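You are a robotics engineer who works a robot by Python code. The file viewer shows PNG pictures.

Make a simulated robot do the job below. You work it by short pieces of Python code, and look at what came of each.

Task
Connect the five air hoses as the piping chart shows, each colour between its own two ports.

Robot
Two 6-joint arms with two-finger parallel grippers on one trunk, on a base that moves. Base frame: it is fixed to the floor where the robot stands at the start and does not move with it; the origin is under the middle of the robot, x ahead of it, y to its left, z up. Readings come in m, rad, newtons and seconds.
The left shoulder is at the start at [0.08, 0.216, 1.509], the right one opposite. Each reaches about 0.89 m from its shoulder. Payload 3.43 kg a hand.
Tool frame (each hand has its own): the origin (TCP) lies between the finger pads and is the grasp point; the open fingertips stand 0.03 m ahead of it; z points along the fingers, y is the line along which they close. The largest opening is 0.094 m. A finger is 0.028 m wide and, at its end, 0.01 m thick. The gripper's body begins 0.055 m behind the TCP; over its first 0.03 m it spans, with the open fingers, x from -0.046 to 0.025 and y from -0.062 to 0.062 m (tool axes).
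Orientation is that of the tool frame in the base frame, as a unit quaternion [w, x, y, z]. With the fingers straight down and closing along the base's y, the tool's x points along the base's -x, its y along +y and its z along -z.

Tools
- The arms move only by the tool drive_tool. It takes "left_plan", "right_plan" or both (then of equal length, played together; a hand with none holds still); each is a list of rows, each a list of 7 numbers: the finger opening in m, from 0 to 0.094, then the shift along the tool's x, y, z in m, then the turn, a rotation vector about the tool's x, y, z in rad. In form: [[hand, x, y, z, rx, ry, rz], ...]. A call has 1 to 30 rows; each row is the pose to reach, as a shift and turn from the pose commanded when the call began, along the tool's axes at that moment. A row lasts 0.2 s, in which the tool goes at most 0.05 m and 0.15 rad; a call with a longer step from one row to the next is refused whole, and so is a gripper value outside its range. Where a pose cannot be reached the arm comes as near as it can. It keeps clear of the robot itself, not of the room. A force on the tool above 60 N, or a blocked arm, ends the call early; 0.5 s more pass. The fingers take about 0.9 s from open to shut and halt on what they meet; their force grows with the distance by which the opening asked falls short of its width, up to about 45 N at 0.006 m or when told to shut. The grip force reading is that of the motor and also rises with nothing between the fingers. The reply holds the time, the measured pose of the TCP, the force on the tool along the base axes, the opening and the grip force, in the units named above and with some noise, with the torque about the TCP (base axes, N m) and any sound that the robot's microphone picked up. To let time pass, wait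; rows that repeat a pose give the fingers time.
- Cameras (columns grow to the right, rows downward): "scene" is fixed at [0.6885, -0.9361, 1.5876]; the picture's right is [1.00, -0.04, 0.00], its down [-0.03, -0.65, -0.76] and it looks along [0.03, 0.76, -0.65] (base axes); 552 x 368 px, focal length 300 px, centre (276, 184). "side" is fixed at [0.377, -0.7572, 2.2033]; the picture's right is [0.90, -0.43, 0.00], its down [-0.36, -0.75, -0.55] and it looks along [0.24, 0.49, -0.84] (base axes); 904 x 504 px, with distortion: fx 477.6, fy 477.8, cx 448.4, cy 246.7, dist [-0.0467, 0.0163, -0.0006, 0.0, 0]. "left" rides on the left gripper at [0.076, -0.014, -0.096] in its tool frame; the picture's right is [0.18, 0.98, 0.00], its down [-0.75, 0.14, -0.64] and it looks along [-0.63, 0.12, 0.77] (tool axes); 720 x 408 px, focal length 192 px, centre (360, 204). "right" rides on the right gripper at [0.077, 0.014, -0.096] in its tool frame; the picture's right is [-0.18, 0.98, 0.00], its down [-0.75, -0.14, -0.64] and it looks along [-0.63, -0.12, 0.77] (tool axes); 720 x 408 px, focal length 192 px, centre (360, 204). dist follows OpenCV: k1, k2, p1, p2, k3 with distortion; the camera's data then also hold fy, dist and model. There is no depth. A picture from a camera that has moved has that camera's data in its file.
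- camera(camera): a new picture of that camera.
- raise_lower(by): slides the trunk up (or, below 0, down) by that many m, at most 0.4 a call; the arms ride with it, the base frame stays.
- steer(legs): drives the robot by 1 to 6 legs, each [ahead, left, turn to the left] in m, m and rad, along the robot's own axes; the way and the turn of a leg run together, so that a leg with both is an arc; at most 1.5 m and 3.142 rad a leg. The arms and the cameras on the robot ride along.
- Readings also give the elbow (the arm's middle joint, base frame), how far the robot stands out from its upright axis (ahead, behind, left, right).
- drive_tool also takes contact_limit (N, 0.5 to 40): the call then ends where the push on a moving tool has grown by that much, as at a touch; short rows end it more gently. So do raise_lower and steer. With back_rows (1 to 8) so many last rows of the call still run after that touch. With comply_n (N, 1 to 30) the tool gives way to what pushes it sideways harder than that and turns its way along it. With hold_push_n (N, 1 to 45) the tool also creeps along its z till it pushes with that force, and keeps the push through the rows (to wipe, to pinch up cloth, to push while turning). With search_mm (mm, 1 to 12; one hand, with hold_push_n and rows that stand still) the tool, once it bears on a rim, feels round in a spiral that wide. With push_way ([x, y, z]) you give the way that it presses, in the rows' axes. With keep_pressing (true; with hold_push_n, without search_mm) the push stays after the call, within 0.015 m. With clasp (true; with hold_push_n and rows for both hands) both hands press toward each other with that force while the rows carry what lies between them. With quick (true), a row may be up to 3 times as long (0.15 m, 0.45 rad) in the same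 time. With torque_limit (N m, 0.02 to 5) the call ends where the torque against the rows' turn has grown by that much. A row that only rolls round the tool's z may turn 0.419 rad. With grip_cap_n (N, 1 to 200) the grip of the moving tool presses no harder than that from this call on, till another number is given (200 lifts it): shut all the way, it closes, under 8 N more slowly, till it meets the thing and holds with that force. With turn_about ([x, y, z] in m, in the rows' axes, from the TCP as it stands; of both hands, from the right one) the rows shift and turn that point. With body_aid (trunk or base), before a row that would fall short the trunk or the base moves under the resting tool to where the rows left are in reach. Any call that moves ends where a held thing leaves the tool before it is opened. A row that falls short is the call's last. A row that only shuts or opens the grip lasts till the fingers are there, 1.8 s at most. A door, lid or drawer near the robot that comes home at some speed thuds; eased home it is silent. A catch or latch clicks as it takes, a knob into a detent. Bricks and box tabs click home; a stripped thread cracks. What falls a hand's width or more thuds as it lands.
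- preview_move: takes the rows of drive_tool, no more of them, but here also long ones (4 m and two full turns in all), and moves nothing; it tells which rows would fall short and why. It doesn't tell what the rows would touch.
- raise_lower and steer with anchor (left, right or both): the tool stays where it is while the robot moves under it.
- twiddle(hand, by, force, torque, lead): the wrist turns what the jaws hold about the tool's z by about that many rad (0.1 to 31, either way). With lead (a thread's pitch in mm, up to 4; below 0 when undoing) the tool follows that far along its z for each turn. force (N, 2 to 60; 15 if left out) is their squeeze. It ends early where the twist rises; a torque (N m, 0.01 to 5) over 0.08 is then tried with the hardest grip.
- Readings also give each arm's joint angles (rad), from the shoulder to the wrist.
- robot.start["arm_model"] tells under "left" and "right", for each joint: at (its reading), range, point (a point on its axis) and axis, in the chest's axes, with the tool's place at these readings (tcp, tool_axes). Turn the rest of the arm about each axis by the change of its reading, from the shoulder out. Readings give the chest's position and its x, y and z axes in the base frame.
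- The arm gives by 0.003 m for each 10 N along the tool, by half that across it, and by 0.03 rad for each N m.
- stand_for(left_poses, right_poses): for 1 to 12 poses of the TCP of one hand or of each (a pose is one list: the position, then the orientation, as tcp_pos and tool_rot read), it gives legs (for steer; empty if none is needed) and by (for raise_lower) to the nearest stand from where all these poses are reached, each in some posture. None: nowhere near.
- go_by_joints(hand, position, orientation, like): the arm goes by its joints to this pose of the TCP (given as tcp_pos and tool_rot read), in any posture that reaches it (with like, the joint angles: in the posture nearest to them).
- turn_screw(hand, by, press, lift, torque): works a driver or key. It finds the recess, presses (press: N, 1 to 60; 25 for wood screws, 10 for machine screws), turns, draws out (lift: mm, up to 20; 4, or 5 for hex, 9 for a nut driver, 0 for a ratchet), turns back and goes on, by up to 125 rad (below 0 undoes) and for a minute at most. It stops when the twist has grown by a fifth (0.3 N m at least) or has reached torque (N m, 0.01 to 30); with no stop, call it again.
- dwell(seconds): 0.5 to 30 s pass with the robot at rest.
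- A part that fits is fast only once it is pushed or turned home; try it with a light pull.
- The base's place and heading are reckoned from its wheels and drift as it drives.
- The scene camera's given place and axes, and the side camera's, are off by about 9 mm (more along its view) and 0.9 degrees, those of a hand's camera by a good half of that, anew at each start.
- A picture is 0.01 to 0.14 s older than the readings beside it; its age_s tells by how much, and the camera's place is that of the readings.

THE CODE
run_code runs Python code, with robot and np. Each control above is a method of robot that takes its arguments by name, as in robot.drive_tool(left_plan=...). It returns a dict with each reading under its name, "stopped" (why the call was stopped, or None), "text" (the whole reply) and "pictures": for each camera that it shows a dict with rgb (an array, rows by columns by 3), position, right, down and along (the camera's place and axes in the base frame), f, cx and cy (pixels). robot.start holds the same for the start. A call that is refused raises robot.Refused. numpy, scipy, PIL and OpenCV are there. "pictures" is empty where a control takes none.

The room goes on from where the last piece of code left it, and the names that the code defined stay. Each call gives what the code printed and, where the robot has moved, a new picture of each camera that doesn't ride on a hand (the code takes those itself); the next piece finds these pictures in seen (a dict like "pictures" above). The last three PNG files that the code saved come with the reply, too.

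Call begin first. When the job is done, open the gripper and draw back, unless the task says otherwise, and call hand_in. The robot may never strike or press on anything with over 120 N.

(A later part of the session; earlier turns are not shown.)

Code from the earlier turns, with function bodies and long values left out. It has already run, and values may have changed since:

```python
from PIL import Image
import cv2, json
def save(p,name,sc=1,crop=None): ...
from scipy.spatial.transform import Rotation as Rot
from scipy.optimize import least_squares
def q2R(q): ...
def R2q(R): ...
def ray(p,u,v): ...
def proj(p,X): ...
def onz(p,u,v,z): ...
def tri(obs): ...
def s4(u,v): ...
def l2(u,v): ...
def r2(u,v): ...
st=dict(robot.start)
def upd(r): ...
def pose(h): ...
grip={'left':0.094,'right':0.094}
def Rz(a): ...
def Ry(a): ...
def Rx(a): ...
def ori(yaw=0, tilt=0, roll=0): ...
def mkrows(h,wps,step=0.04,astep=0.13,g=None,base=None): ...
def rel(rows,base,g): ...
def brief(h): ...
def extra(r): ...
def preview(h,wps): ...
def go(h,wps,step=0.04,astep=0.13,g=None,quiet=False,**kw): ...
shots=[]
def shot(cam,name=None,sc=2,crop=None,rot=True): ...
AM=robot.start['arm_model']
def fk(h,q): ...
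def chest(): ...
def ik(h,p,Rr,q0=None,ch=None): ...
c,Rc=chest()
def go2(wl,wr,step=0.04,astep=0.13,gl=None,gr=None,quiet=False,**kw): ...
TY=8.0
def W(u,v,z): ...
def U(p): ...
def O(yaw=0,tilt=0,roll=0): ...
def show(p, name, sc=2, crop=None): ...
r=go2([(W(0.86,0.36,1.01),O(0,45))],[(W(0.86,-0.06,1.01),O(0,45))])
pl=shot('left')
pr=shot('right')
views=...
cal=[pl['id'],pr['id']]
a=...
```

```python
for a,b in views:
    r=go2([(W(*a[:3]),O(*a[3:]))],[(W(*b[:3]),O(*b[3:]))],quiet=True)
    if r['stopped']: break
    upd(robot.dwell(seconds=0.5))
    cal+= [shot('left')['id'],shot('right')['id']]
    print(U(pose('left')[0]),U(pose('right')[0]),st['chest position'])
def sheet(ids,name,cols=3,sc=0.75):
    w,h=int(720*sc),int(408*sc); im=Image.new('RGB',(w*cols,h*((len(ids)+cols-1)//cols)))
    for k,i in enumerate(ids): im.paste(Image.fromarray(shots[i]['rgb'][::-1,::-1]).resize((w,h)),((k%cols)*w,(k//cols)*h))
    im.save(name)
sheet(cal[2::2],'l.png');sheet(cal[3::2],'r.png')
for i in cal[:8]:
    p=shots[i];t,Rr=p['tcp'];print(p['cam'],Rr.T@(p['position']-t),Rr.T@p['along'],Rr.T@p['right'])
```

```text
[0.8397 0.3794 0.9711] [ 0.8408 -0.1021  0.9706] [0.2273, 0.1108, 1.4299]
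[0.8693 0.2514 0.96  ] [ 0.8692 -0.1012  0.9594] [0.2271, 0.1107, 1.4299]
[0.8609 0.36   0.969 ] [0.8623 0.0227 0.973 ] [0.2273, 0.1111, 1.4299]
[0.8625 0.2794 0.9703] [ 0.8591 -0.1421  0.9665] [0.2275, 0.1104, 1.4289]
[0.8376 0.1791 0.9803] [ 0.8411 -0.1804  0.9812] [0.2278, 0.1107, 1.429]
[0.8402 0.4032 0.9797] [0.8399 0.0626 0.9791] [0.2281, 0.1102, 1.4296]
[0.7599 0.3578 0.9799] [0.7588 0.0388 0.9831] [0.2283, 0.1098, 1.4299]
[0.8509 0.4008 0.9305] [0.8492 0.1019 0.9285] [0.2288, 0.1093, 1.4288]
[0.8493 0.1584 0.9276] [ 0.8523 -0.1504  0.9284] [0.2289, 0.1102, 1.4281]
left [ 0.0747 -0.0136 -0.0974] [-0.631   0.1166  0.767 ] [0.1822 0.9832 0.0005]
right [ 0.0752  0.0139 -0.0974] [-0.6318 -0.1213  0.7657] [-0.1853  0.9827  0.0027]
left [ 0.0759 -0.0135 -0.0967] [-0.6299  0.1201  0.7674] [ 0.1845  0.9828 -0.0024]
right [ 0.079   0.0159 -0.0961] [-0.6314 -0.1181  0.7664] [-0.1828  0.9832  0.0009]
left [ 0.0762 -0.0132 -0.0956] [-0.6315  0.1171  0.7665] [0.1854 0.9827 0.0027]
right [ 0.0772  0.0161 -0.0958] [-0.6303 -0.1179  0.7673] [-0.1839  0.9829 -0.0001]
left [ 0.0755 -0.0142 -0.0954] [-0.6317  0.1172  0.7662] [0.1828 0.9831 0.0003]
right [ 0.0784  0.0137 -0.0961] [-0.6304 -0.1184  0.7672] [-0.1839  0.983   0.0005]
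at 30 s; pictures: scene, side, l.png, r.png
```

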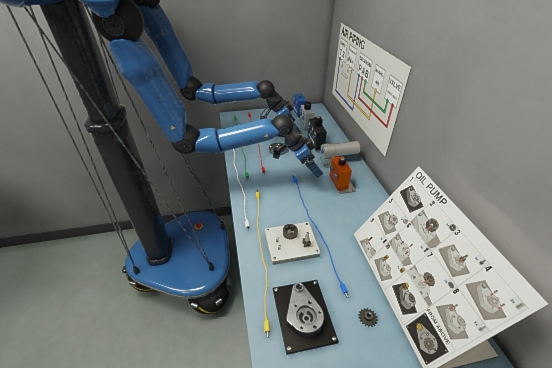

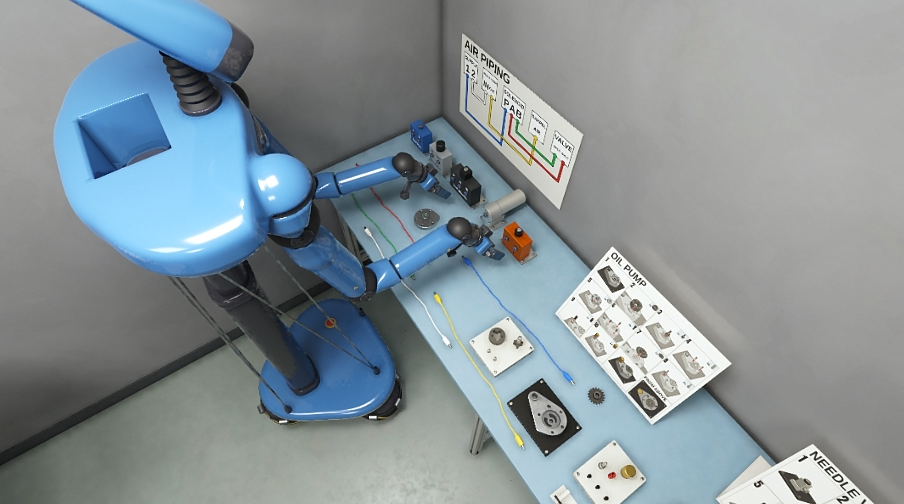

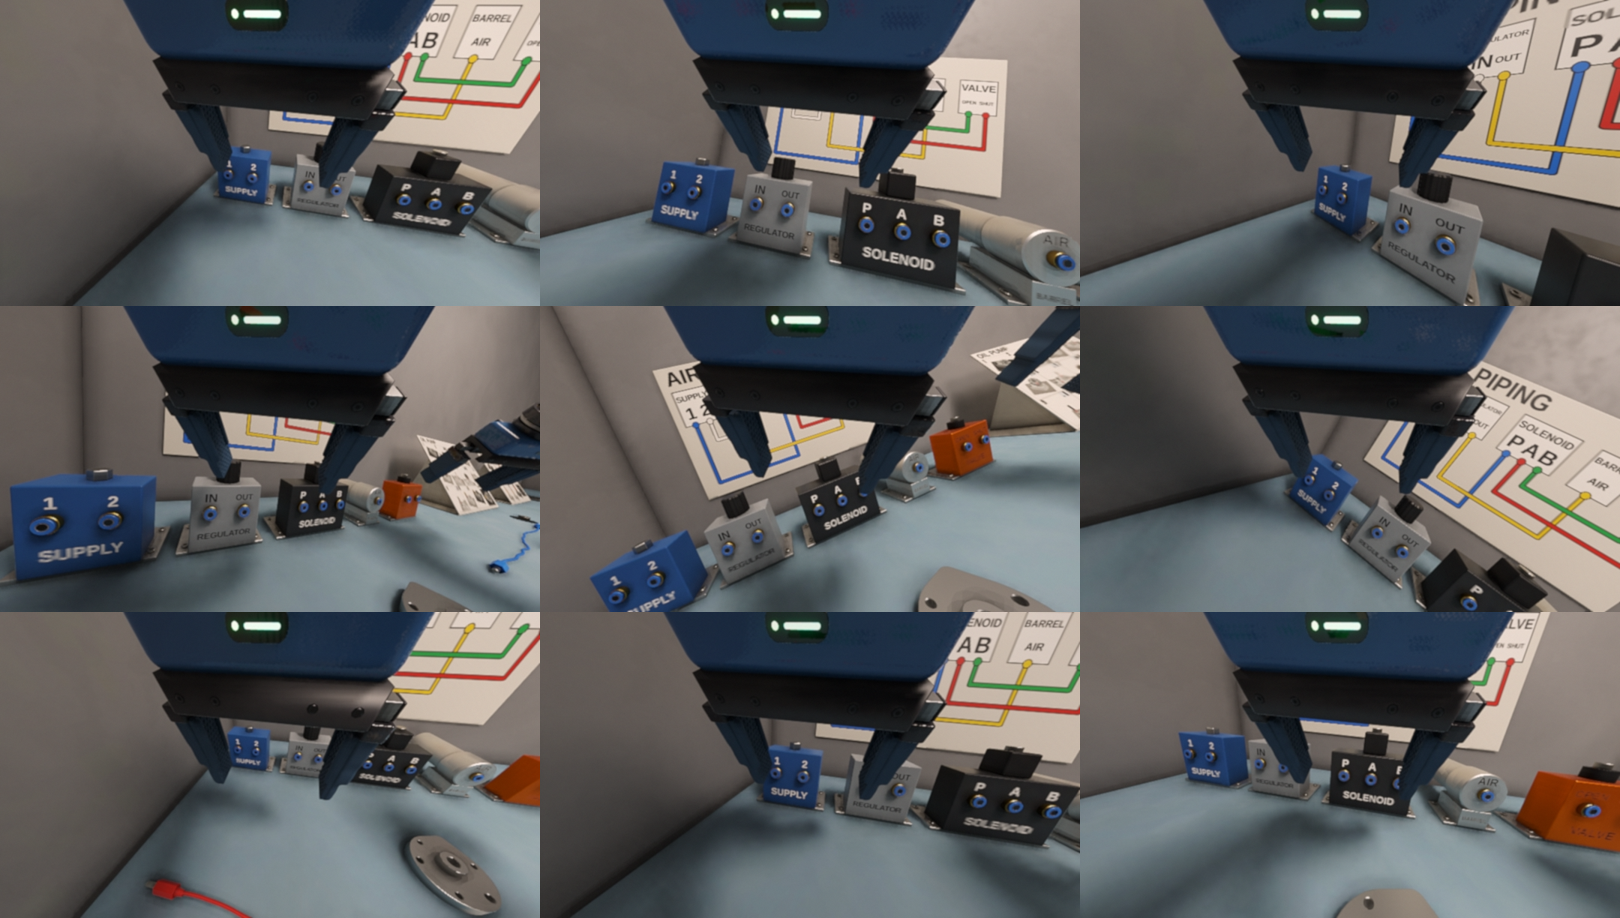

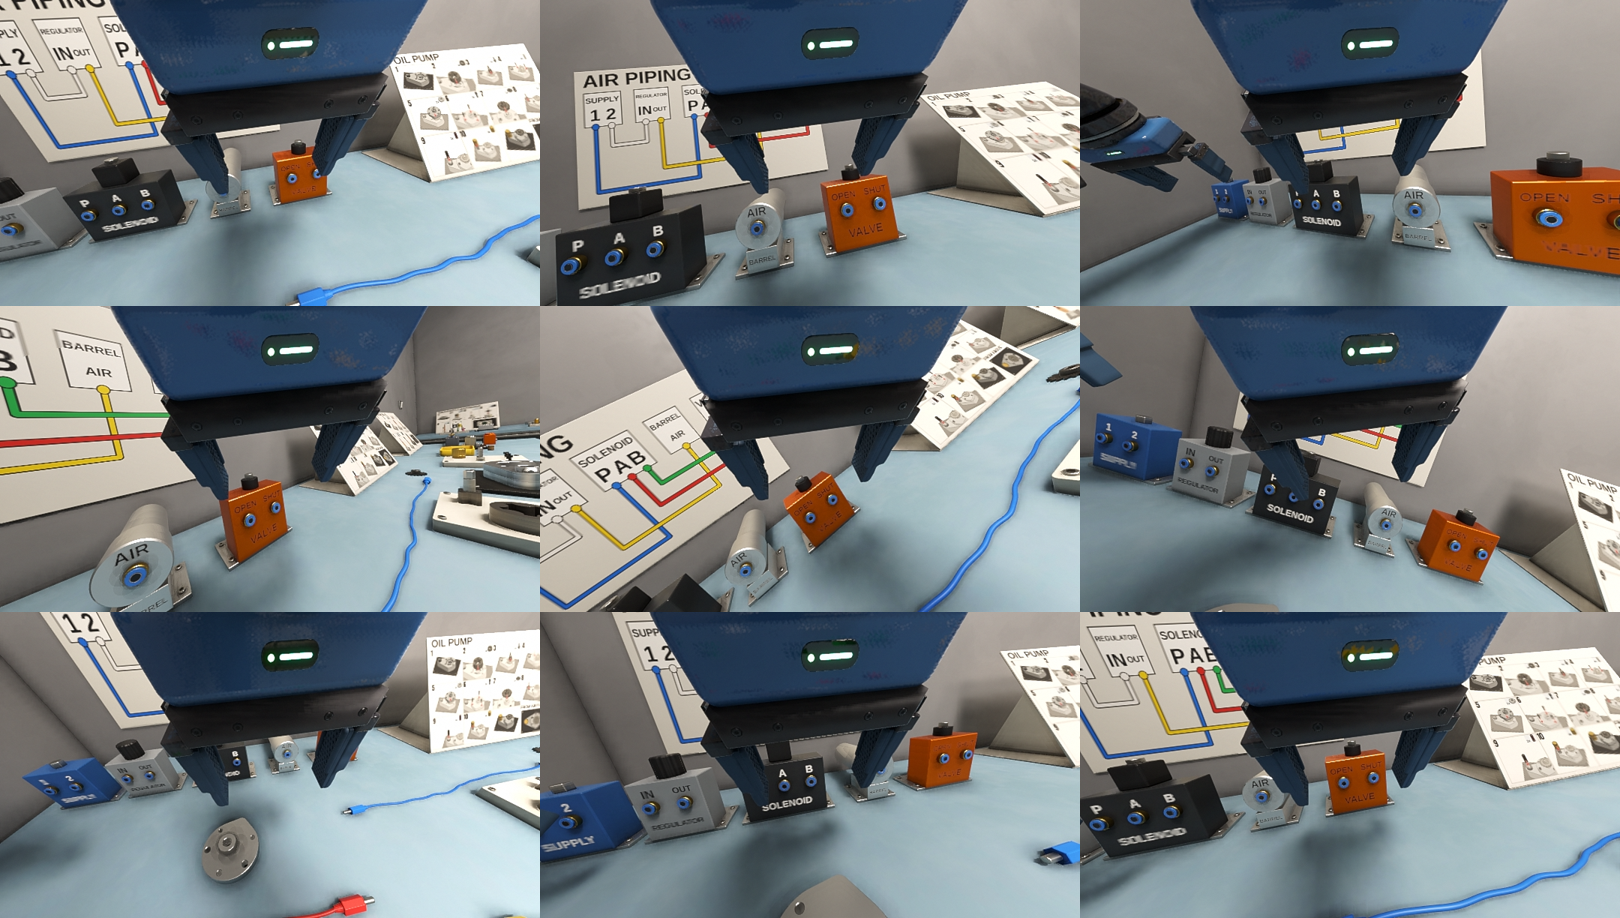

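```python
for k in range(5):
    upd(robot.dwell(seconds=0.5)); p=shot('left'); print(pose('left')[0],p['position'],p['along'],st['left_joint angles'],st['chest position'],st['robot x, y, heading'])
a,b=shots[1],shots[2]
def up2(p,u,v): return (p,(1440-u)/2-0.5,(816-v)/2-0.5)
def onu(p,u,v,uu):
    o,d=ray(p,u,v);o=U(o);d=U(d);return o+d*(uu-o[0])/d[0]
def up075(i,u,v): return (shots[i],720-(u%540)/.75-.5,408-(v%306)/.75-.5)
ports={}
Lc=cal[2::2];Rc_=cal[3::2]
ini={'S1':[up2(a,541,580),up075(Lc[3],42,526)],'S2':[up2(a,612,596),up075(Lc[3],109,522)],
'IN':[up2(a,779,630),up075(Lc[3],209,514)],'OUT':[up2(a,862,647),up075(Lc[3],244,511),up2(b,50,770)],
'P':[up2(a,1073,690),up2(b,284,718)],'A':[up2(a,1169,709),up2(b,374,699)],'B':[up2(a,1270,730),up2(b,459,680)],
'AIR':[up2(b,678,634),up075(Rc_[2],1414,211)],'OPEN':[up2(b,877,590),up075(Rc_[2],1549,219)],'SHUT':[up2(b,952,574),up075(Rc_[5],1481,554),up075(Rc_[3],276,507)]}
for k,v in ini.items():
    X,res=tri(v);ports[k]=X;print(k,U(X),res)
```

```text
[0.8189 0.2753 0.9276] [0.7053 0.2445 0.9617] [ 0.9315  0.2552 -0.2591] [-0.314, 0.208, 0.0, 1.522, -0.204, -1.143, 0.353] [0.2288, 0.1103, 1.4281] [0.2259, 0.1133, 0.135]
[0.8189 0.2755 0.9276] [0.7053 0.2447 0.9618] [ 0.9316  0.2551 -0.259 ] [-0.314, 0.208, 0.0, 1.522, -0.204, -1.143, 0.353] [0.2287, 0.1106, 1.4281] [0.2259, 0.1133, 0.135]
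[0.8189 0.2755 0.9276] [0.7053 0.2447 0.9618] [ 0.9316  0.2551 -0.259 ] [-0.314, 0.208, 0.0, 1.522, -0.204, -1.143, 0.353] [0.2287, 0.1106, 1.4281] [0.2259, 0.1133, 0.135]
[0.8189 0.2755 0.9276] [0.7053 0.2447 0.9618] [ 0.9315  0.2551 -0.259 ] [-0.314, 0.208, 0.0, 1.522, -0.204, -1.143, 0.353] [0.2287, 0.1106, 1.4281] [0.2259, 0.1133, 0.135]
[0.8189 0.2755 0.9276] [0.7053 0.2447 0.9618] [ 0.9316  0.2551 -0.259 ] [-0.314, 0.208, 0.0, 1.522, -0.204, -1.143, 0.353] [0.2287, 0.1106, 1.4281] [0.2259, 0.1133, 0.135]
S1 [0.9528 0.4717 0.876 ] [array([ 1.7, -1.3]), array([-4.6,  2.7])]
S2 [0.9587 0.426  0.8721] [array([ 1.3, -1. ]), array([-2.5,  1.7])]
IN [0.9606 0.32   0.8728] [array([ 0.9, -0.4]), array([-1. ,  0.7])]
OUT [0.9469 0.2737 0.8794] [array([-0.5, -3.6]), array([ 0.4, -1. ]), array([-2.6,  5.8])]
P [0.9437 0.1695 0.8823] [array([-1. , -4.3]), array([-1.2,  4.5])]
A [0.9425 0.1266 0.8836] [array([-1.6, -4.9]), array([-0.9,  4.6])]
B [0.9412 0.0847 0.8849] [array([-2. , -4.9]), array([-0.5,  4.2])]
AIR [ 0.9532 -0.0265  0.8734] [array([2.4, 0.5]), array([-3. , -1.3])]
OPEN [ 0.9592 -0.1574  0.8711] [array([1.4, 0.9]), array([-3.6, -1.8])]
SHUT [ 0.948  -0.2055  0.878 ] [array([-0.7,  0.4]), array([-0.9, -3.1]), array([2.1, 1.6])]
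at 33 s; pictures: scene, side
```

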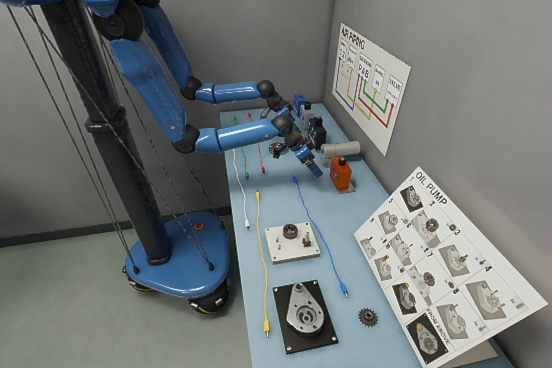

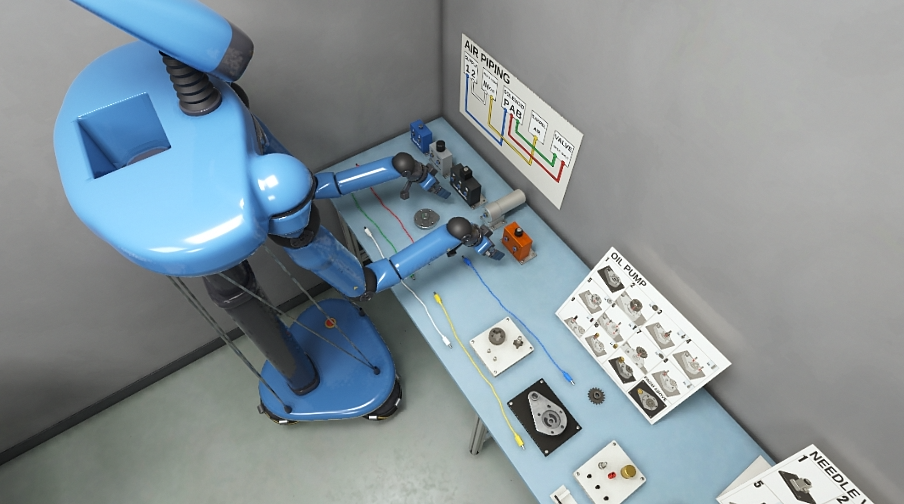

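```python
def projN(p,X):
    d=np.asarray(X)-np.array(p['position']);z=d@p['along']
    return np.stack([p['cx']+p['f']*(d@p['right'])/z,p['cy']+p['f']*(d@p['down'])/z],-1)
def rect(p,X,ex,ey,half=0.02,res=0.00025,hy=None):
    hy=half if hy is None else hy
    n=int(round(half/res));m=int(round(hy/res));gx=np.arange(-n,n+1)*res;gy=np.arange(-m,m+1)*res
    P=X+gx[None,:,None]*ex+gy[:,None,None]*ey
    uv=projN(p,P).astype(np.float32)
    return cv2.remap(p['rgb'],uv[...,0],uv[...,1],cv2.INTER_CUBIC)
EV,EZ,EU=W(0,1,0),np.array([0,0,1.]),W(1,0,0)
def ringdet(p,X,half=0.02,res=0.00025,ri=0.0033,ro=0.0068):
    im=rect(p,X,-EV,-EZ,half,res).astype(np.float32)
    f=(im[...,2]-im[...,0])
    n=int(round(ro/res));g=np.arange(-n,n+1)*res;rr=np.hypot(g[None],g[:,None])
    T=1/(1+np.exp(-(rr-ri)/0.0005));M=(rr<=ro).astype(np.float32)
    T=(T-(T*M).sum()/M.sum())*M
    num=cv2.matchTemplate(f,T.astype(np.float32),cv2.TM_CCORR)
    s1=cv2.matchTemplate(f,M,cv2.TM_CCORR);s2=cv2.matchTemplate(f*f,M,cv2.TM_CCORR)
    ncc=num/np.sqrt(np.maximum(s2-s1*s1/M.sum(),1)*(T*T).sum())
    sc=num/(T*T).sum()
    j,i=np.unravel_index(np.argmax(sc*np.clip(ncc,0,1)),sc.shape)
    N=(im.shape[0]-1)//2
    dx,dy=(i+n-N)*res,(j+n-N)*res
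    Xd=X-EV*dx-EZ*dy
    return projN(p,Xd),float(ncc[j,i]),float(sc[j,i]),im.astype(np.uint8),(i+n,j+n),Xd
names=list(ports)
def detall(ids,P,cams=None,half=0.02,th=0.7,name='d.png'):
    obs=[];tiles=[]
    for i in ids:
        p=shots[i] if cams is None else cams(shots[i])
        for k in P:
            d=P[k]-p['position']
            if d@p['along']<0.05 or np.linalg.norm(d)>0.42: continue
            uv=projN(p,P[k])
            if not(12<uv[0]<708 and 12<uv[1]<396): continue
            uv,ncc,sc,im,c,Xd=ringdet(p,P[k],half)
            ok=ncc>th and sc>30
            if ok:
                obs.append((i,k,uv,ncc))
                im=im.copy();cv2.circle(im,c,1,(255,0,0),-1);im=cv2.resize(im,(100,100))
                cv2.putText(im,f'{i}{k} {ncc:.2f}',(1,10),0,0.35,(255,255,0),1);tiles.append(im)
    cols=14;rows=(len(tiles)+cols-1)//cols;sh=np.zeros((rows*100,cols*100,3),np.uint8)
    for t,im in enumerate(tiles): sh[t//cols*100:t//cols*100+100,t%cols*100:t%cols*100+100]=im
    if name and len(tiles): Image.fromarray(sh).save(name)
    return obs
obs=detall(cal,ports,th=0.6);print(len(obs))
```

```text
107
at 33 s; pictures: d.png
```

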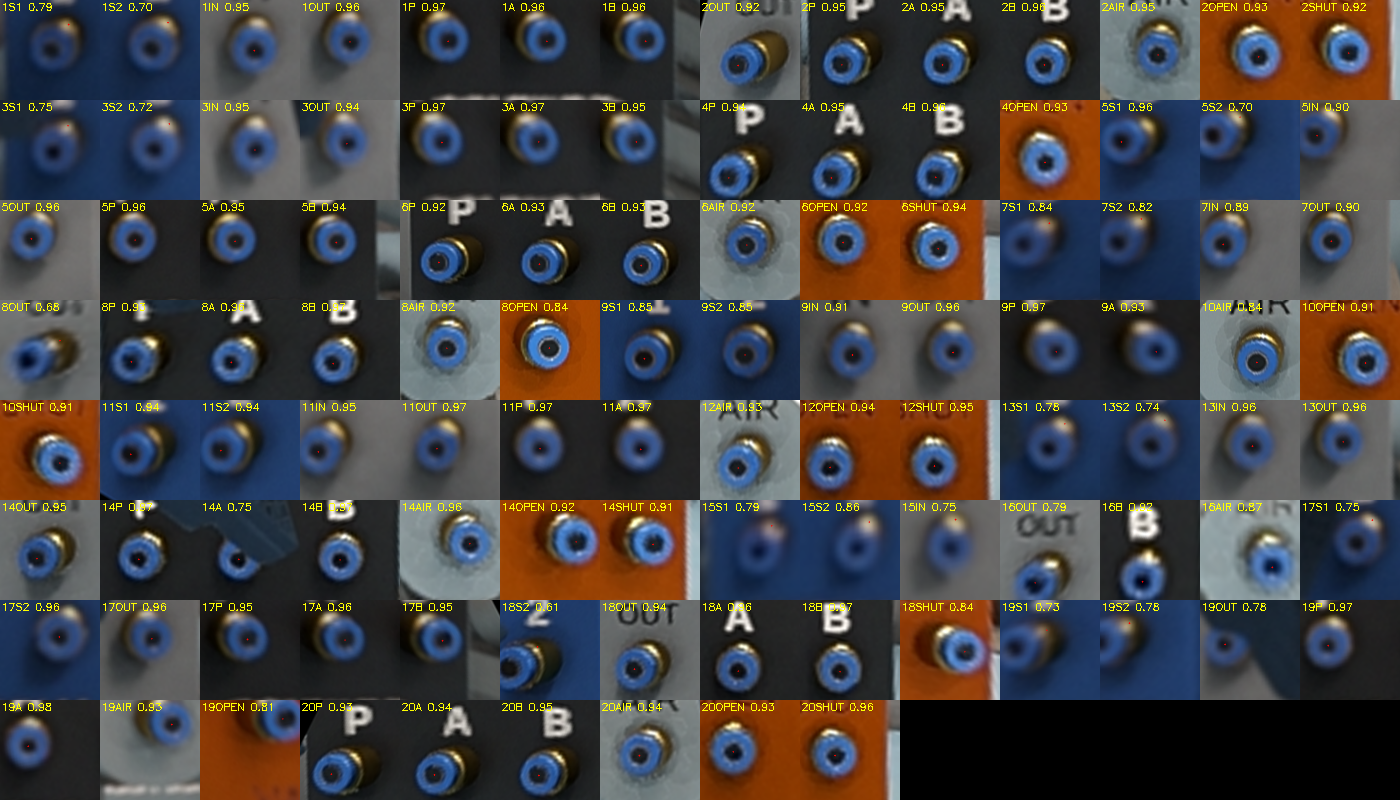

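```python
NOM={}
for h in('left','right'):
    ps=[shots[i] for i in cal if shots[i]['cam']==h]
    t=np.mean([p['tcp'][1].T@(p['position']-p['tcp'][0]) for p in ps],0)
    Rm=Rot.from_matrix([p['tcp'][1].T@np.stack([p['right'],p['down'],p['along']],1) for p in ps]).mean().as_matrix()
    NOM[h]=(t,Rm);print(h,t,np.std([p['tcp'][1].T@(p['position']-p['tcp'][0]) for p in ps],0))
def toolpose(p,src):
    if src=='tcp': return p['tcp']
    Rc=Rot.from_matrix(np.stack([p['right'],p['down'],p['along']],1)).as_matrix()
    Rt=Rc@NOM[p['cam']][1].T
    return np.array(p['position'])-Rt@NOM[p['cam']][0],Rt
def mkcam(p,cp,src,dl=None):
    t,Rt=toolpose(p,src)
    if dl is not None: t=t+dl[:3];Rt=Rot.from_rotvec(dl[3:]).as_matrix()@Rt
    n=NOM[p['cam']];Rc=Rt@n[1]@Rot.from_rotvec(cp[3:6]).as_matrix()
    return dict(rgb=p['rgb'],position=t+Rt@(n[0]+cp[:3]),right=Rc[:,0],down=Rc[:,1],along=Rc[:,2],f=p['f']*(1+cp[6]),cx=p['cx']-.5,cy=p['cy']-.5,cam=p['cam'],tool=(t,Rt),id=p['id'])
def BA(obs,P,src,pershot=None,fs=0.002):
    ks=list(P);ids=sorted({o[0] for o in obs})
    x0=np.r_[np.zeros(14),np.concatenate([P[k] for k in ks]),np.zeros(6*len(ids) if pershot else 0)]
    def un(x):
        cp={'left':x[:7],'right':x[7:14]};Q={k:x[14+3*j:17+3*j] for j,k in enumerate(ks)}
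        D={i:(x[14+3*len(ks)+6*j:][:6] if pershot else None) for j,i in enumerate(ids)}
        return cp,Q,D
    def f(x):
        cp,Q,D=un(x);cm={i:mkcam(shots[i],cp[shots[i]['cam']],src,D[i]) for i in ids}
        r=[(projN(cm[o[0]],Q[o[1]])-o[2])/0.25 for o in obs]
        for h in cp: r.append(cp[h]/np.array([.005]*3+[.01]*3+[fs]))
        if pershot:
            for i in ids: r.append(D[i]/np.array([pershot[0]]*3+[pershot[1]]*3))
        return np.concatenate(r)
    s=least_squares(f,x0,loss='soft_l1',f_scale=3,x_scale=0.001)
    cp,Q,D=un(s.x);res=s.fun[:2*len(obs)].reshape(-1,2)*0.25
    cov=np.linalg.inv(s.jac.T@s.jac)
    return cp,Q,D,res,np.sqrt(np.diag(cov))
good=[o for o in obs if o[3]>0.88]
for src in('cam','tcp'):
    cp,Q,D,res,sd=BA(good,ports,src);print(src,'rms',np.sqrt((res**2).mean()),cp)
    for k in Q: print(k,U(Q[k]))
```

```text
left [ 0.0763 -0.0139 -0.0961] [0.001  0.0008 0.0007]
right [ 0.0769  0.0144 -0.0962] [0.0011 0.0011 0.0009]
cam rms 0.599007033482307 {'left': array([ 0.0061, -0.0019, -0.0007,  0.0031,  0.0079,  0.0144,  0.    ]), 'right': array([ 0.0001,  0.0017, -0.0078,  0.0143,  0.0129,  0.01  , -0.0031])}
S1 [0.9375 0.4739 0.8802]
S2 [0.9286 0.4191 0.8843]
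IN [0.9312 0.3239 0.883 ]
OUT [0.9312 0.2798 0.883 ]
P [0.9314 0.1788 0.883 ]
A [0.9317 0.1368 0.8829]
B [0.9322 0.095  0.8827]
AIR [ 0.9335 -0.023   0.8827]
OPEN [ 0.9342 -0.1437  0.8827]
SHUT [ 0.9343 -0.1914  0.8828]
tcp rms 0.7122243438531449 {'left': array([ 0.0071, -0.0022,  0.0002, -0.0008,  0.0118,  0.0135,  0.0008]), 'right': array([ 0.0054,  0.0021, -0.0074, -0.0029,  0.0087,  0.0138,  0.0022])}
S1 [0.9262 0.4605 0.8837]
S2 [0.9307 0.4209 0.8823]
IN [0.9318 0.3243 0.8819]
OUT [0.932  0.2803 0.8818]
P [0.9334 0.1786 0.8818]
A [0.9335 0.1368 0.8817]
B [0.9341 0.0946 0.8815]
AIR [ 0.935  -0.0238  0.8813]
OPEN [ 0.9343 -0.1453  0.8816]
SHUT [ 0.9345 -0.1933  0.8814]
at 33 s; pictures: none, as the robot has not moved
```

```python
cp,Q,D,res,sd=BA(good,ports,'cam')
Q['S1']=W(0.930,0.467,0.883);Q['S2']=W(0.930,0.422,0.883)
obs=detall(cal,Q,cams=lambda p:mkcam(p,cp[p['cam']],'cam'),half=0.0115,th=0.86);print(len(obs))
for src in('cam','tcp'):
  for ps in (None,(0.0007,0.002)):
    cp2,Q2,D,res,sd=BA(obs,Q,src,ps);print(src,ps,'rms',np.sqrt((res**2).mean()),cp2,sd[:14])
    if ps:
        for k in Q2: print(k,U(Q2[k]))
        print(np.std(list(D.values()),0))
```

```text
103
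cam None rms 0.6414335709230737 {'left': array([ 0.0046, -0.0005,  0.0008,  0.0052,  0.0066,  0.0126, -0.0107]), 'right': array([ 0.001 ,  0.0019, -0.0078,  0.0108,  0.0139,  0.011 , -0.0016])} [0.0004 0.0002 0.0003 0.0012 0.0006 0.0005 0.0018 0.0003 0.0002 0.0003 0.0011 0.0006 0.0005 0.0015]
cam (0.0007, 0.002) rms 0.05937518599028085 {'left': array([ 0.0058, -0.0008, -0.0004,  0.005 ,  0.007 ,  0.0119, -0.0004]), 'right': array([ 0.0026,  0.0027, -0.0074,  0.0045,  0.0115,  0.0106, -0.0005])} [0.0009 0.0008 0.0009 0.0028 0.0022 0.0019 0.0018 0.001  0.0007 0.0009 0.0028 0.0021 0.0018 0.0019]
S1 [0.9306 0.465  0.8824]
S2 [0.9308 0.4207 0.8824]
IN [0.9316 0.3243 0.8824]
OUT [0.9318 0.2802 0.8825]
P [0.9321 0.1791 0.8826]
A [0.9324 0.1372 0.8826]
B [0.9327 0.0952 0.8826]
AIR [ 0.9336 -0.0227  0.8826]
OPEN [ 0.9346 -0.1437  0.8826]
SHUT [ 0.9348 -0.1915  0.8826]
[0.0004 0.0004 0.0006 0.0005 0.0005 0.0006]
tcp None rms 0.6869525013410864 {'left': array([ 0.0073, -0.0018, -0.0002,  0.0013,  0.0107,  0.013 ,  0.0035]), 'right': array([ 0.0054,  0.0023, -0.0072, -0.0039,  0.0096,  0.0136,  0.0018])} [0.0003 0.0002 0.0003 0.0008 0.0005 0.0005 0.0014 0.0004 0.0002 0.0003 0.0013 0.0006 0.0006 0.0016]
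tcp (0.0007, 0.002) rms 0.06785853499756726 {'left': array([ 0.0064, -0.001 ,  0.0004,  0.0044,  0.0074,  0.0113,  0.0003]), 'right': array([ 0.0027,  0.0016, -0.0075,  0.0068,  0.0116,  0.0107, -0.0003])} [0.0009 0.0008 0.0009 0.0028 0.0022 0.0019 0.0018 0.001  0.0008 0.001  0.0028 0.0022 0.0019 0.0018]
S1 [0.9302 0.4644 0.8818]
S2 [0.9307 0.4204 0.8817]
IN [0.9316 0.3242 0.8817]
OUT [0.9319 0.2801 0.8817]
P [0.9326 0.1789 0.8817]
A [0.9329 0.1368 0.8817]
B [0.9333 0.0947 0.8816]
AIR [ 0.9343 -0.0236  0.8816]
OPEN [ 0.9355 -0.145   0.8816]
SHUT [ 0.9359 -0.1932  0.8814]
[0.0004 0.0006 0.0006 0.0008 0.0005 0.0008]
at 33 s; pictures: d.png
```

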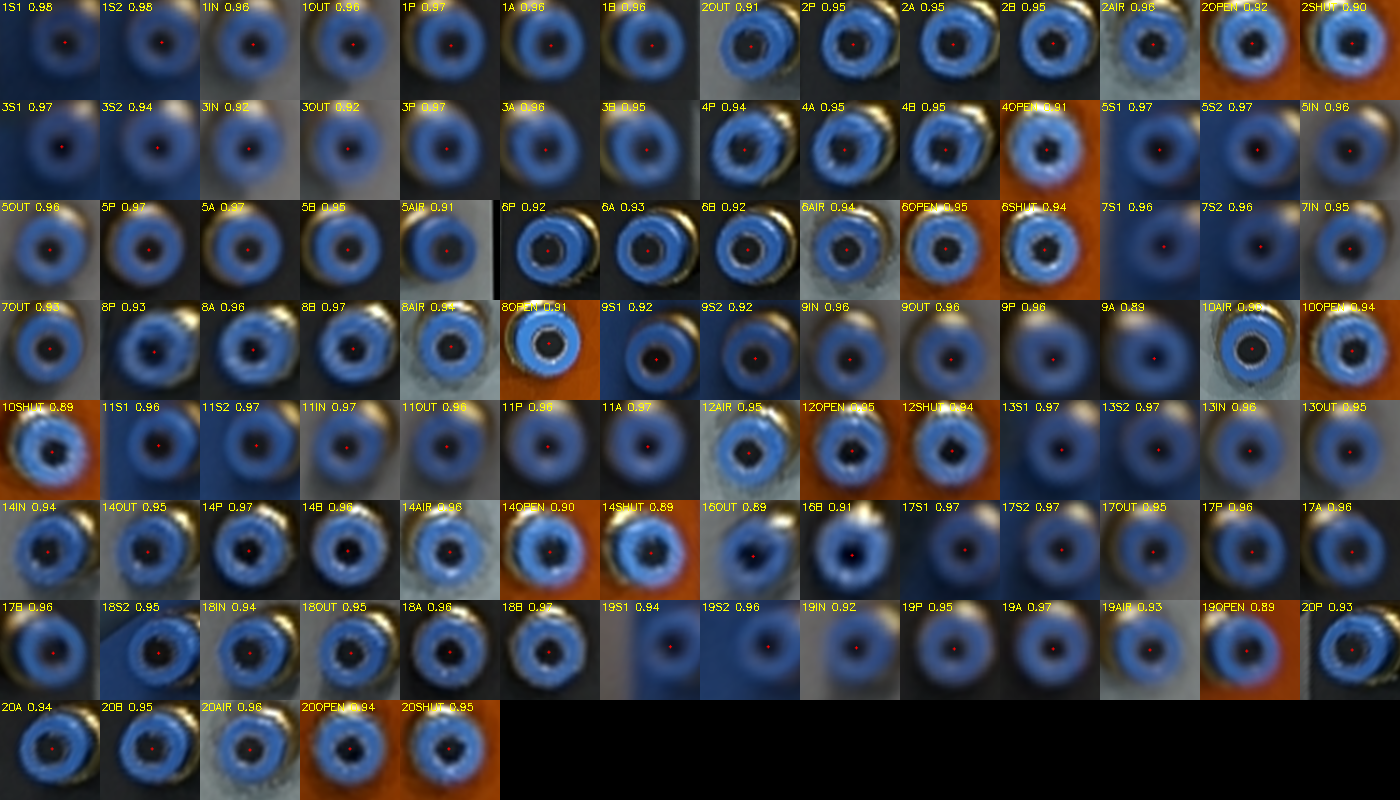

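```python
_tp=toolpose
def toolpose(p,src):
    if src!='avg': return _tp(p,src)
    a,b=_tp(p,'cam'),_tp(p,'tcp')
    return (a[0]+b[0])/2,Rot.from_matrix([a[1],b[1]]).mean().as_matrix()
CP,PORT,D,res,sd=BA(obs,Q2,'avg',(0.0005,0.0015),fs=0.0005);print(np.sqrt((res**2).mean()),CP,sd[:14],np.std(list(D.values()),0))
PP=np.array([PORT[k] for k in names]);d=np.linalg.svd(PP-PP.mean(0))[2][0];d*=np.sign(d[1]);print(d,np.degrees(np.arctan2(-d[0],d[1])))
TY=float(np.degrees(np.arctan2(-d[0],d[1])));EV,EU=W(0,1,0),W(1,0,0)
for k in names: print(k,U(PORT[k]))
def cc(p): return mkcam(p,CP[p['cam']],'avg')
wl=[(W(0.76,0.30,0.98),O(0,25)),(W(0.69,0.44,0.93),O(90,20))];wr=[(W(0.76,-0.12,0.98),O(0,25)),(W(0.685,-0.04,0.93),O(-90,20))]
for h,w in(('left',wl),('right',wr)):
    q=None
    for p_,R_ in w: q,e=ik(h,p_,R_,q);print(h,q,e)
    print(preview(h,w))
```

```text
0.06425335340136204 {'left': array([ 0.0062, -0.001 , -0.0001,  0.0046,  0.0075,  0.012 , -0.    ]), 'right': array([ 0.0028,  0.0021, -0.0075,  0.0057,  0.0118,  0.011 , -0.    ])} [0.0007 0.0006 0.0007 0.0023 0.0017 0.0014 0.0005 0.0007 0.0006 0.0007 0.0023 0.0017 0.0014 0.0005] [0.0002 0.0003 0.0003 0.0004 0.0003 0.0004]
[-0.147   0.9891  0.0006] 8.450730236144432
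S1 [0.9338 0.4573 0.8822]
S2 [0.9338 0.4132 0.8822]
IN [0.934  0.317  0.8821]
OUT [0.9339 0.2729 0.8821]
P [0.9336 0.1717 0.8821]
A [0.9336 0.1297 0.8821]
B [0.9336 0.0876 0.8821]
AIR [ 0.9337 -0.0304  0.882 ]
OPEN [ 0.9339 -0.1517  0.8819]
SHUT [ 0.9339 -0.1997  0.8818]
left [ 0.0394  0.0214  0.      1.9804  0.0117 -1.5656 -0.025 ] 2.751586025560106e-09
left [ 0.226   0.0599  0.      1.7964 -0.3476 -1.7669  1.2728] 6.696649343920413e-12
every row is in reach
right [-0.0705  0.0364  0.      1.9631 -0.0247 -1.5638  0.0534] 1.3430874200058077e-10
right [-0.4494  0.1403  0.      1.6973 -0.3427 -1.9688  1.8953] 1.1032436255801158e-08
every row is in reach
at 33 s; pictures: scene, side
```

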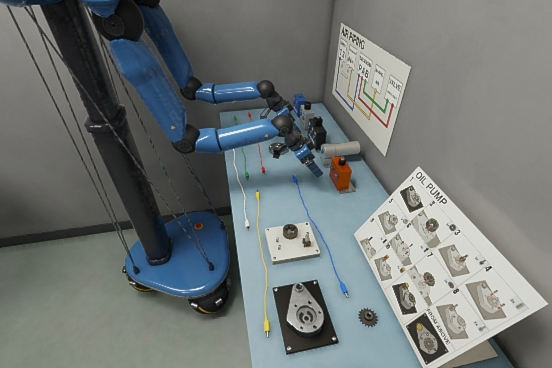

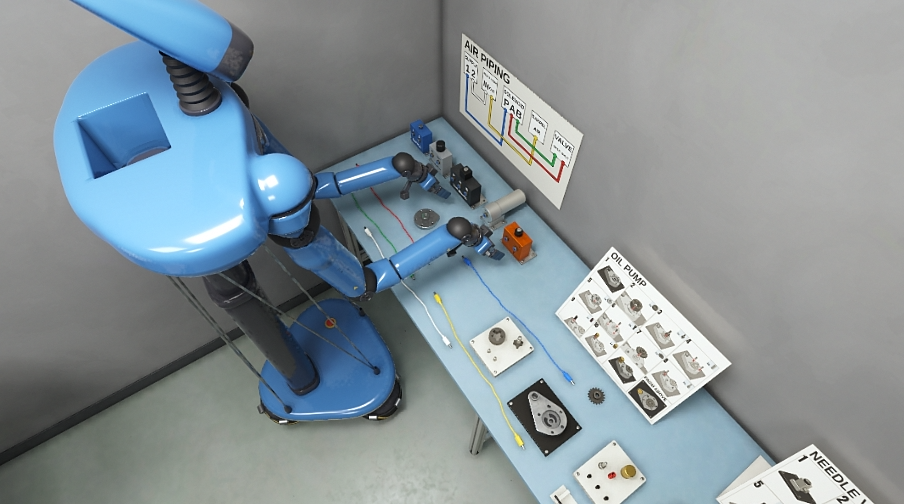

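```python
upd(robot.raise_lower(by=0.04))
r=go2(wl,wr)
upd(robot.dwell(seconds=0.5))
pl=shot('left');pr=shot('right');show(pl,'l.png');show(pr,'r.png');print(pl['id'],pr['id'],st['chest position'])
```

```text
stopped: None | left joints allow a turn about the tool's z of: [4.189, -1.571] | right joints allow a turn about the tool's z of: [1.047, -4.887]
left p [0.6184 0.5364 0.9318] z [-0.0475  0.3306 -0.9426] F [0.8, -0.8, 0.2] gap 0.094 gf 0.2 q [0.229, 0.052, 0.0, 1.693, -0.337, -1.662, 1.306]
right p [0.6829 0.0615 0.9302] z [ 0.0477 -0.3425 -0.9383] F [-0.5, -0.7, 0.8] gap 0.0941 gf 0.2 q [-0.445, 0.133, 0.0, 1.59, -0.33, -1.862, 1.93]
26 27 [0.2279, 0.1111, 1.4665]
at 39 s; pictures: scene, side, l.png, r.png
```

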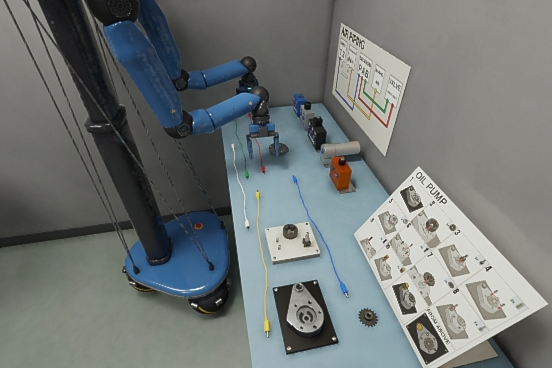

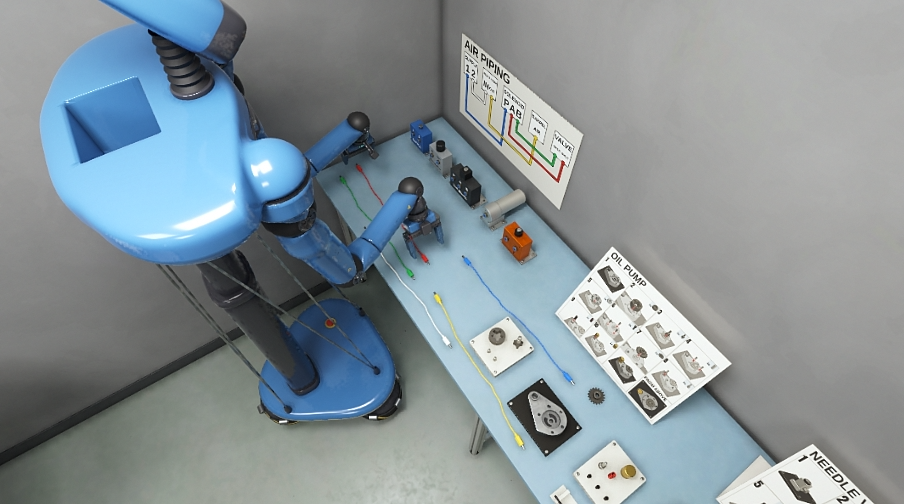

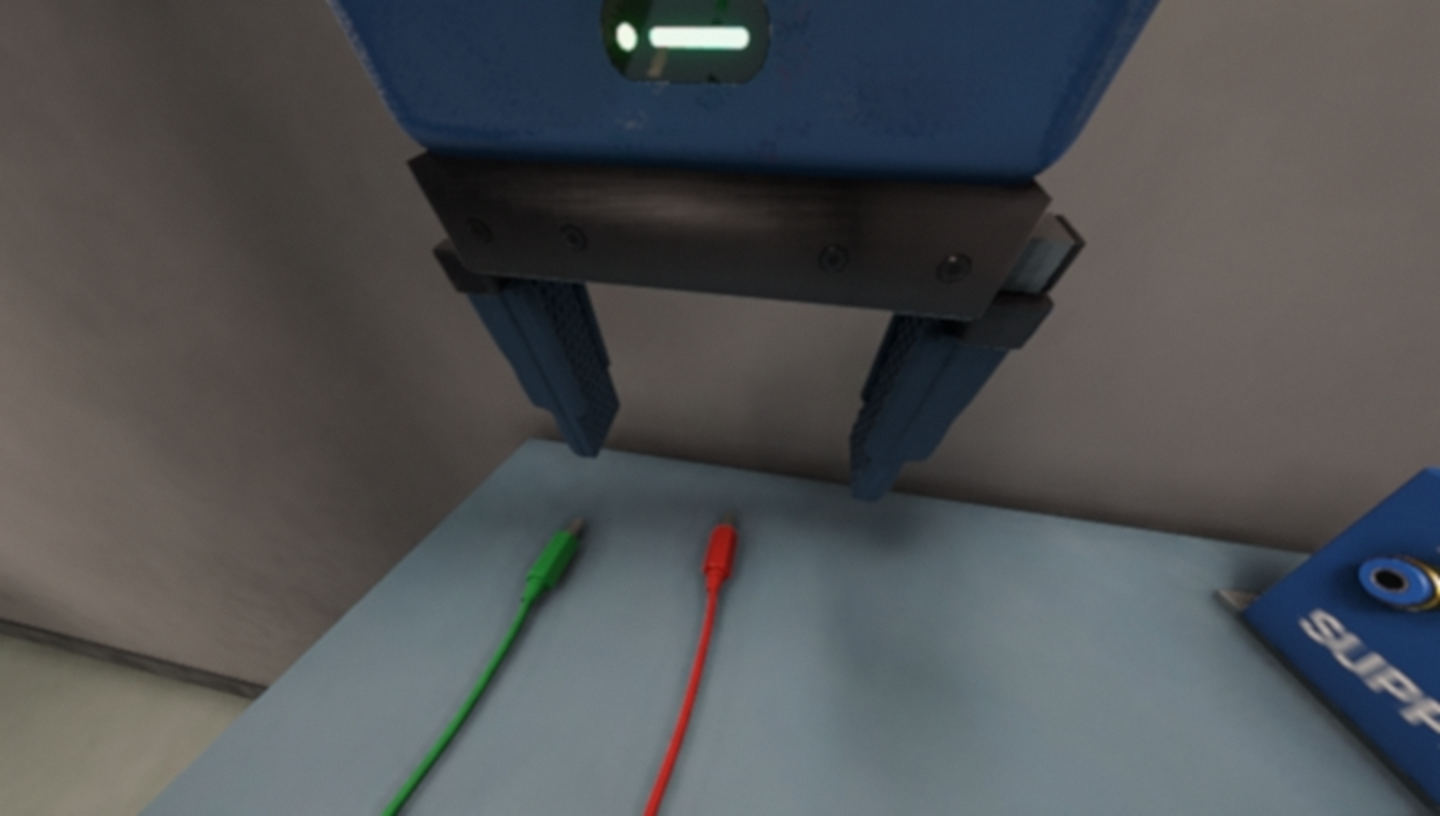

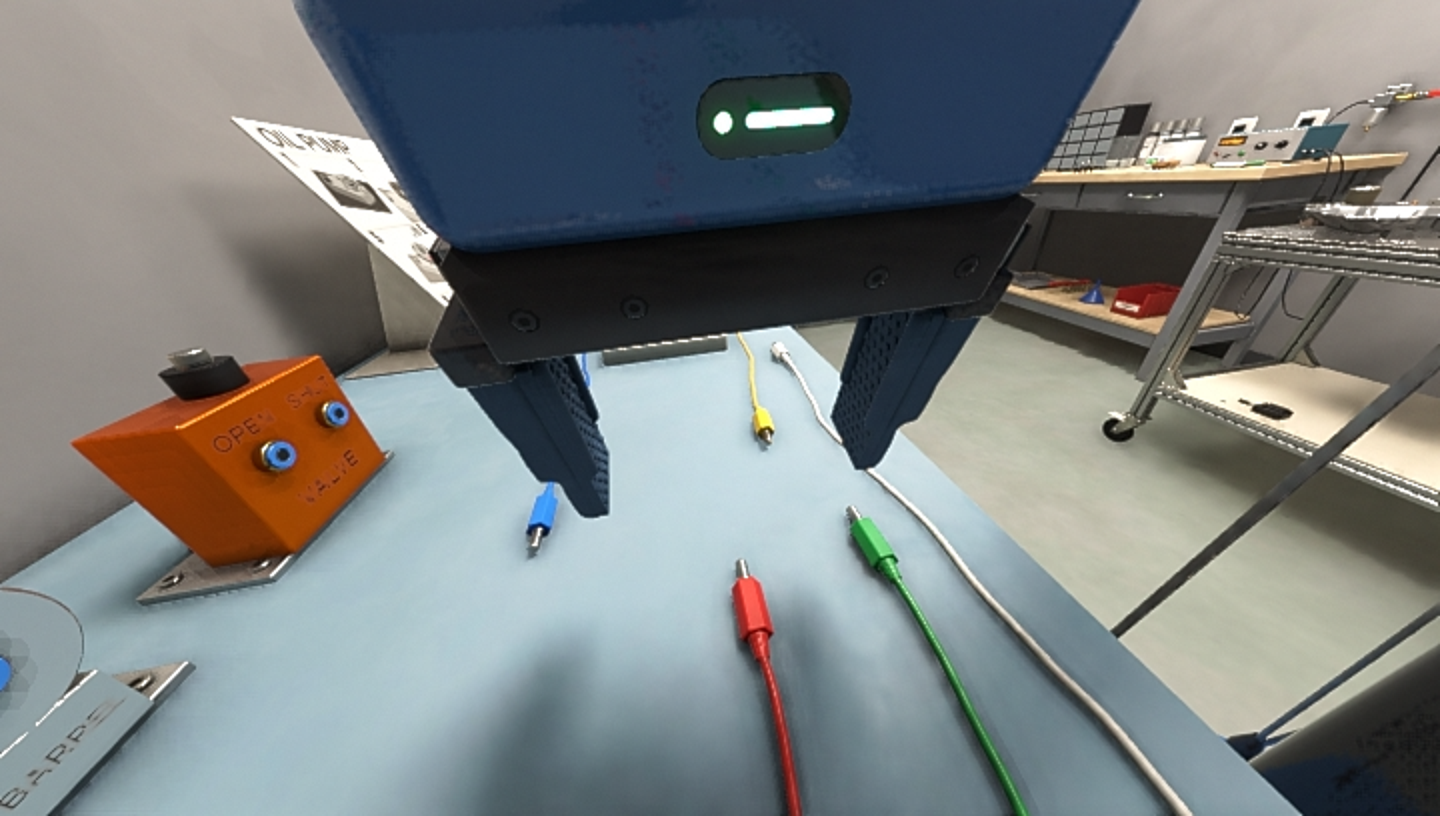

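```python
vl=[pl['id']];vr=[pr['id']]
r=go2([(W(0.685,0.48,0.885),O(90,10))],[(W(0.685,-0.07,0.885),O(-90,10))],quiet=True);upd(robot.dwell(seconds=0.5))
vl.append(shot('left')['id']);vr.append(shot('right')['id'])
r=go2([(W(0.73,0.45,0.885),O(20,20))],[(W(0.73,-0.05,0.885),O(-20,20))],quiet=True);upd(robot.dwell(seconds=0.5))
vl.append(shot('left')['id']);vr.append(shot('right')['id'])
def top(p,u,v,z,half=0.04,res=0.0002,hy=None,grid=True):
    # picture as seen from above: up=+u, left=+v
    hy=half if hy is None else hy
    im=rect(p,W(u,v,z),-EV,-EU,half,res,hy).copy()
    if grid:
        n=int(round(half/res));m=int(round(hy/res));stp=0.01 if half<0.08 else 0.05
        for vv in np.arange(np.ceil((v-half)/stp),np.floor((v+half)/stp)+1)*stp:
            x=int(round(n-(vv-v)/res));cv2.line(im,(x,0),(x,8),(0,0,0),1);cv2.putText(im,f'{vv*1000:.0f}',(x-12,20),0,0.35,(0,0,0),1)
        for uu in np.arange(np.ceil((u-hy)/stp),np.floor((u+hy)/stp)+1)*stp:
            y=int(round(m-(uu-u)/res));cv2.line(im,(0,y),(8,y),(0,0,0),1);cv2.putText(im,f'{uu*1000:.0f}',(10,y+4),0,0.35,(0,0,0),1)
    return im
a=np.hstack([top(cc(shots[i]),0.69,0.455,0.825,0.05) for i in vl]);b=np.hstack([top(cc(shots[i]),0.685,-0.04,0.825,0.05) for i in vr])
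Image.fromarray(np.vstack([a,b])).save('d.png');show(shots[vr[-1]],'r.png')
```

```text
at 43 s; pictures: scene, side, d.png, r.png
```

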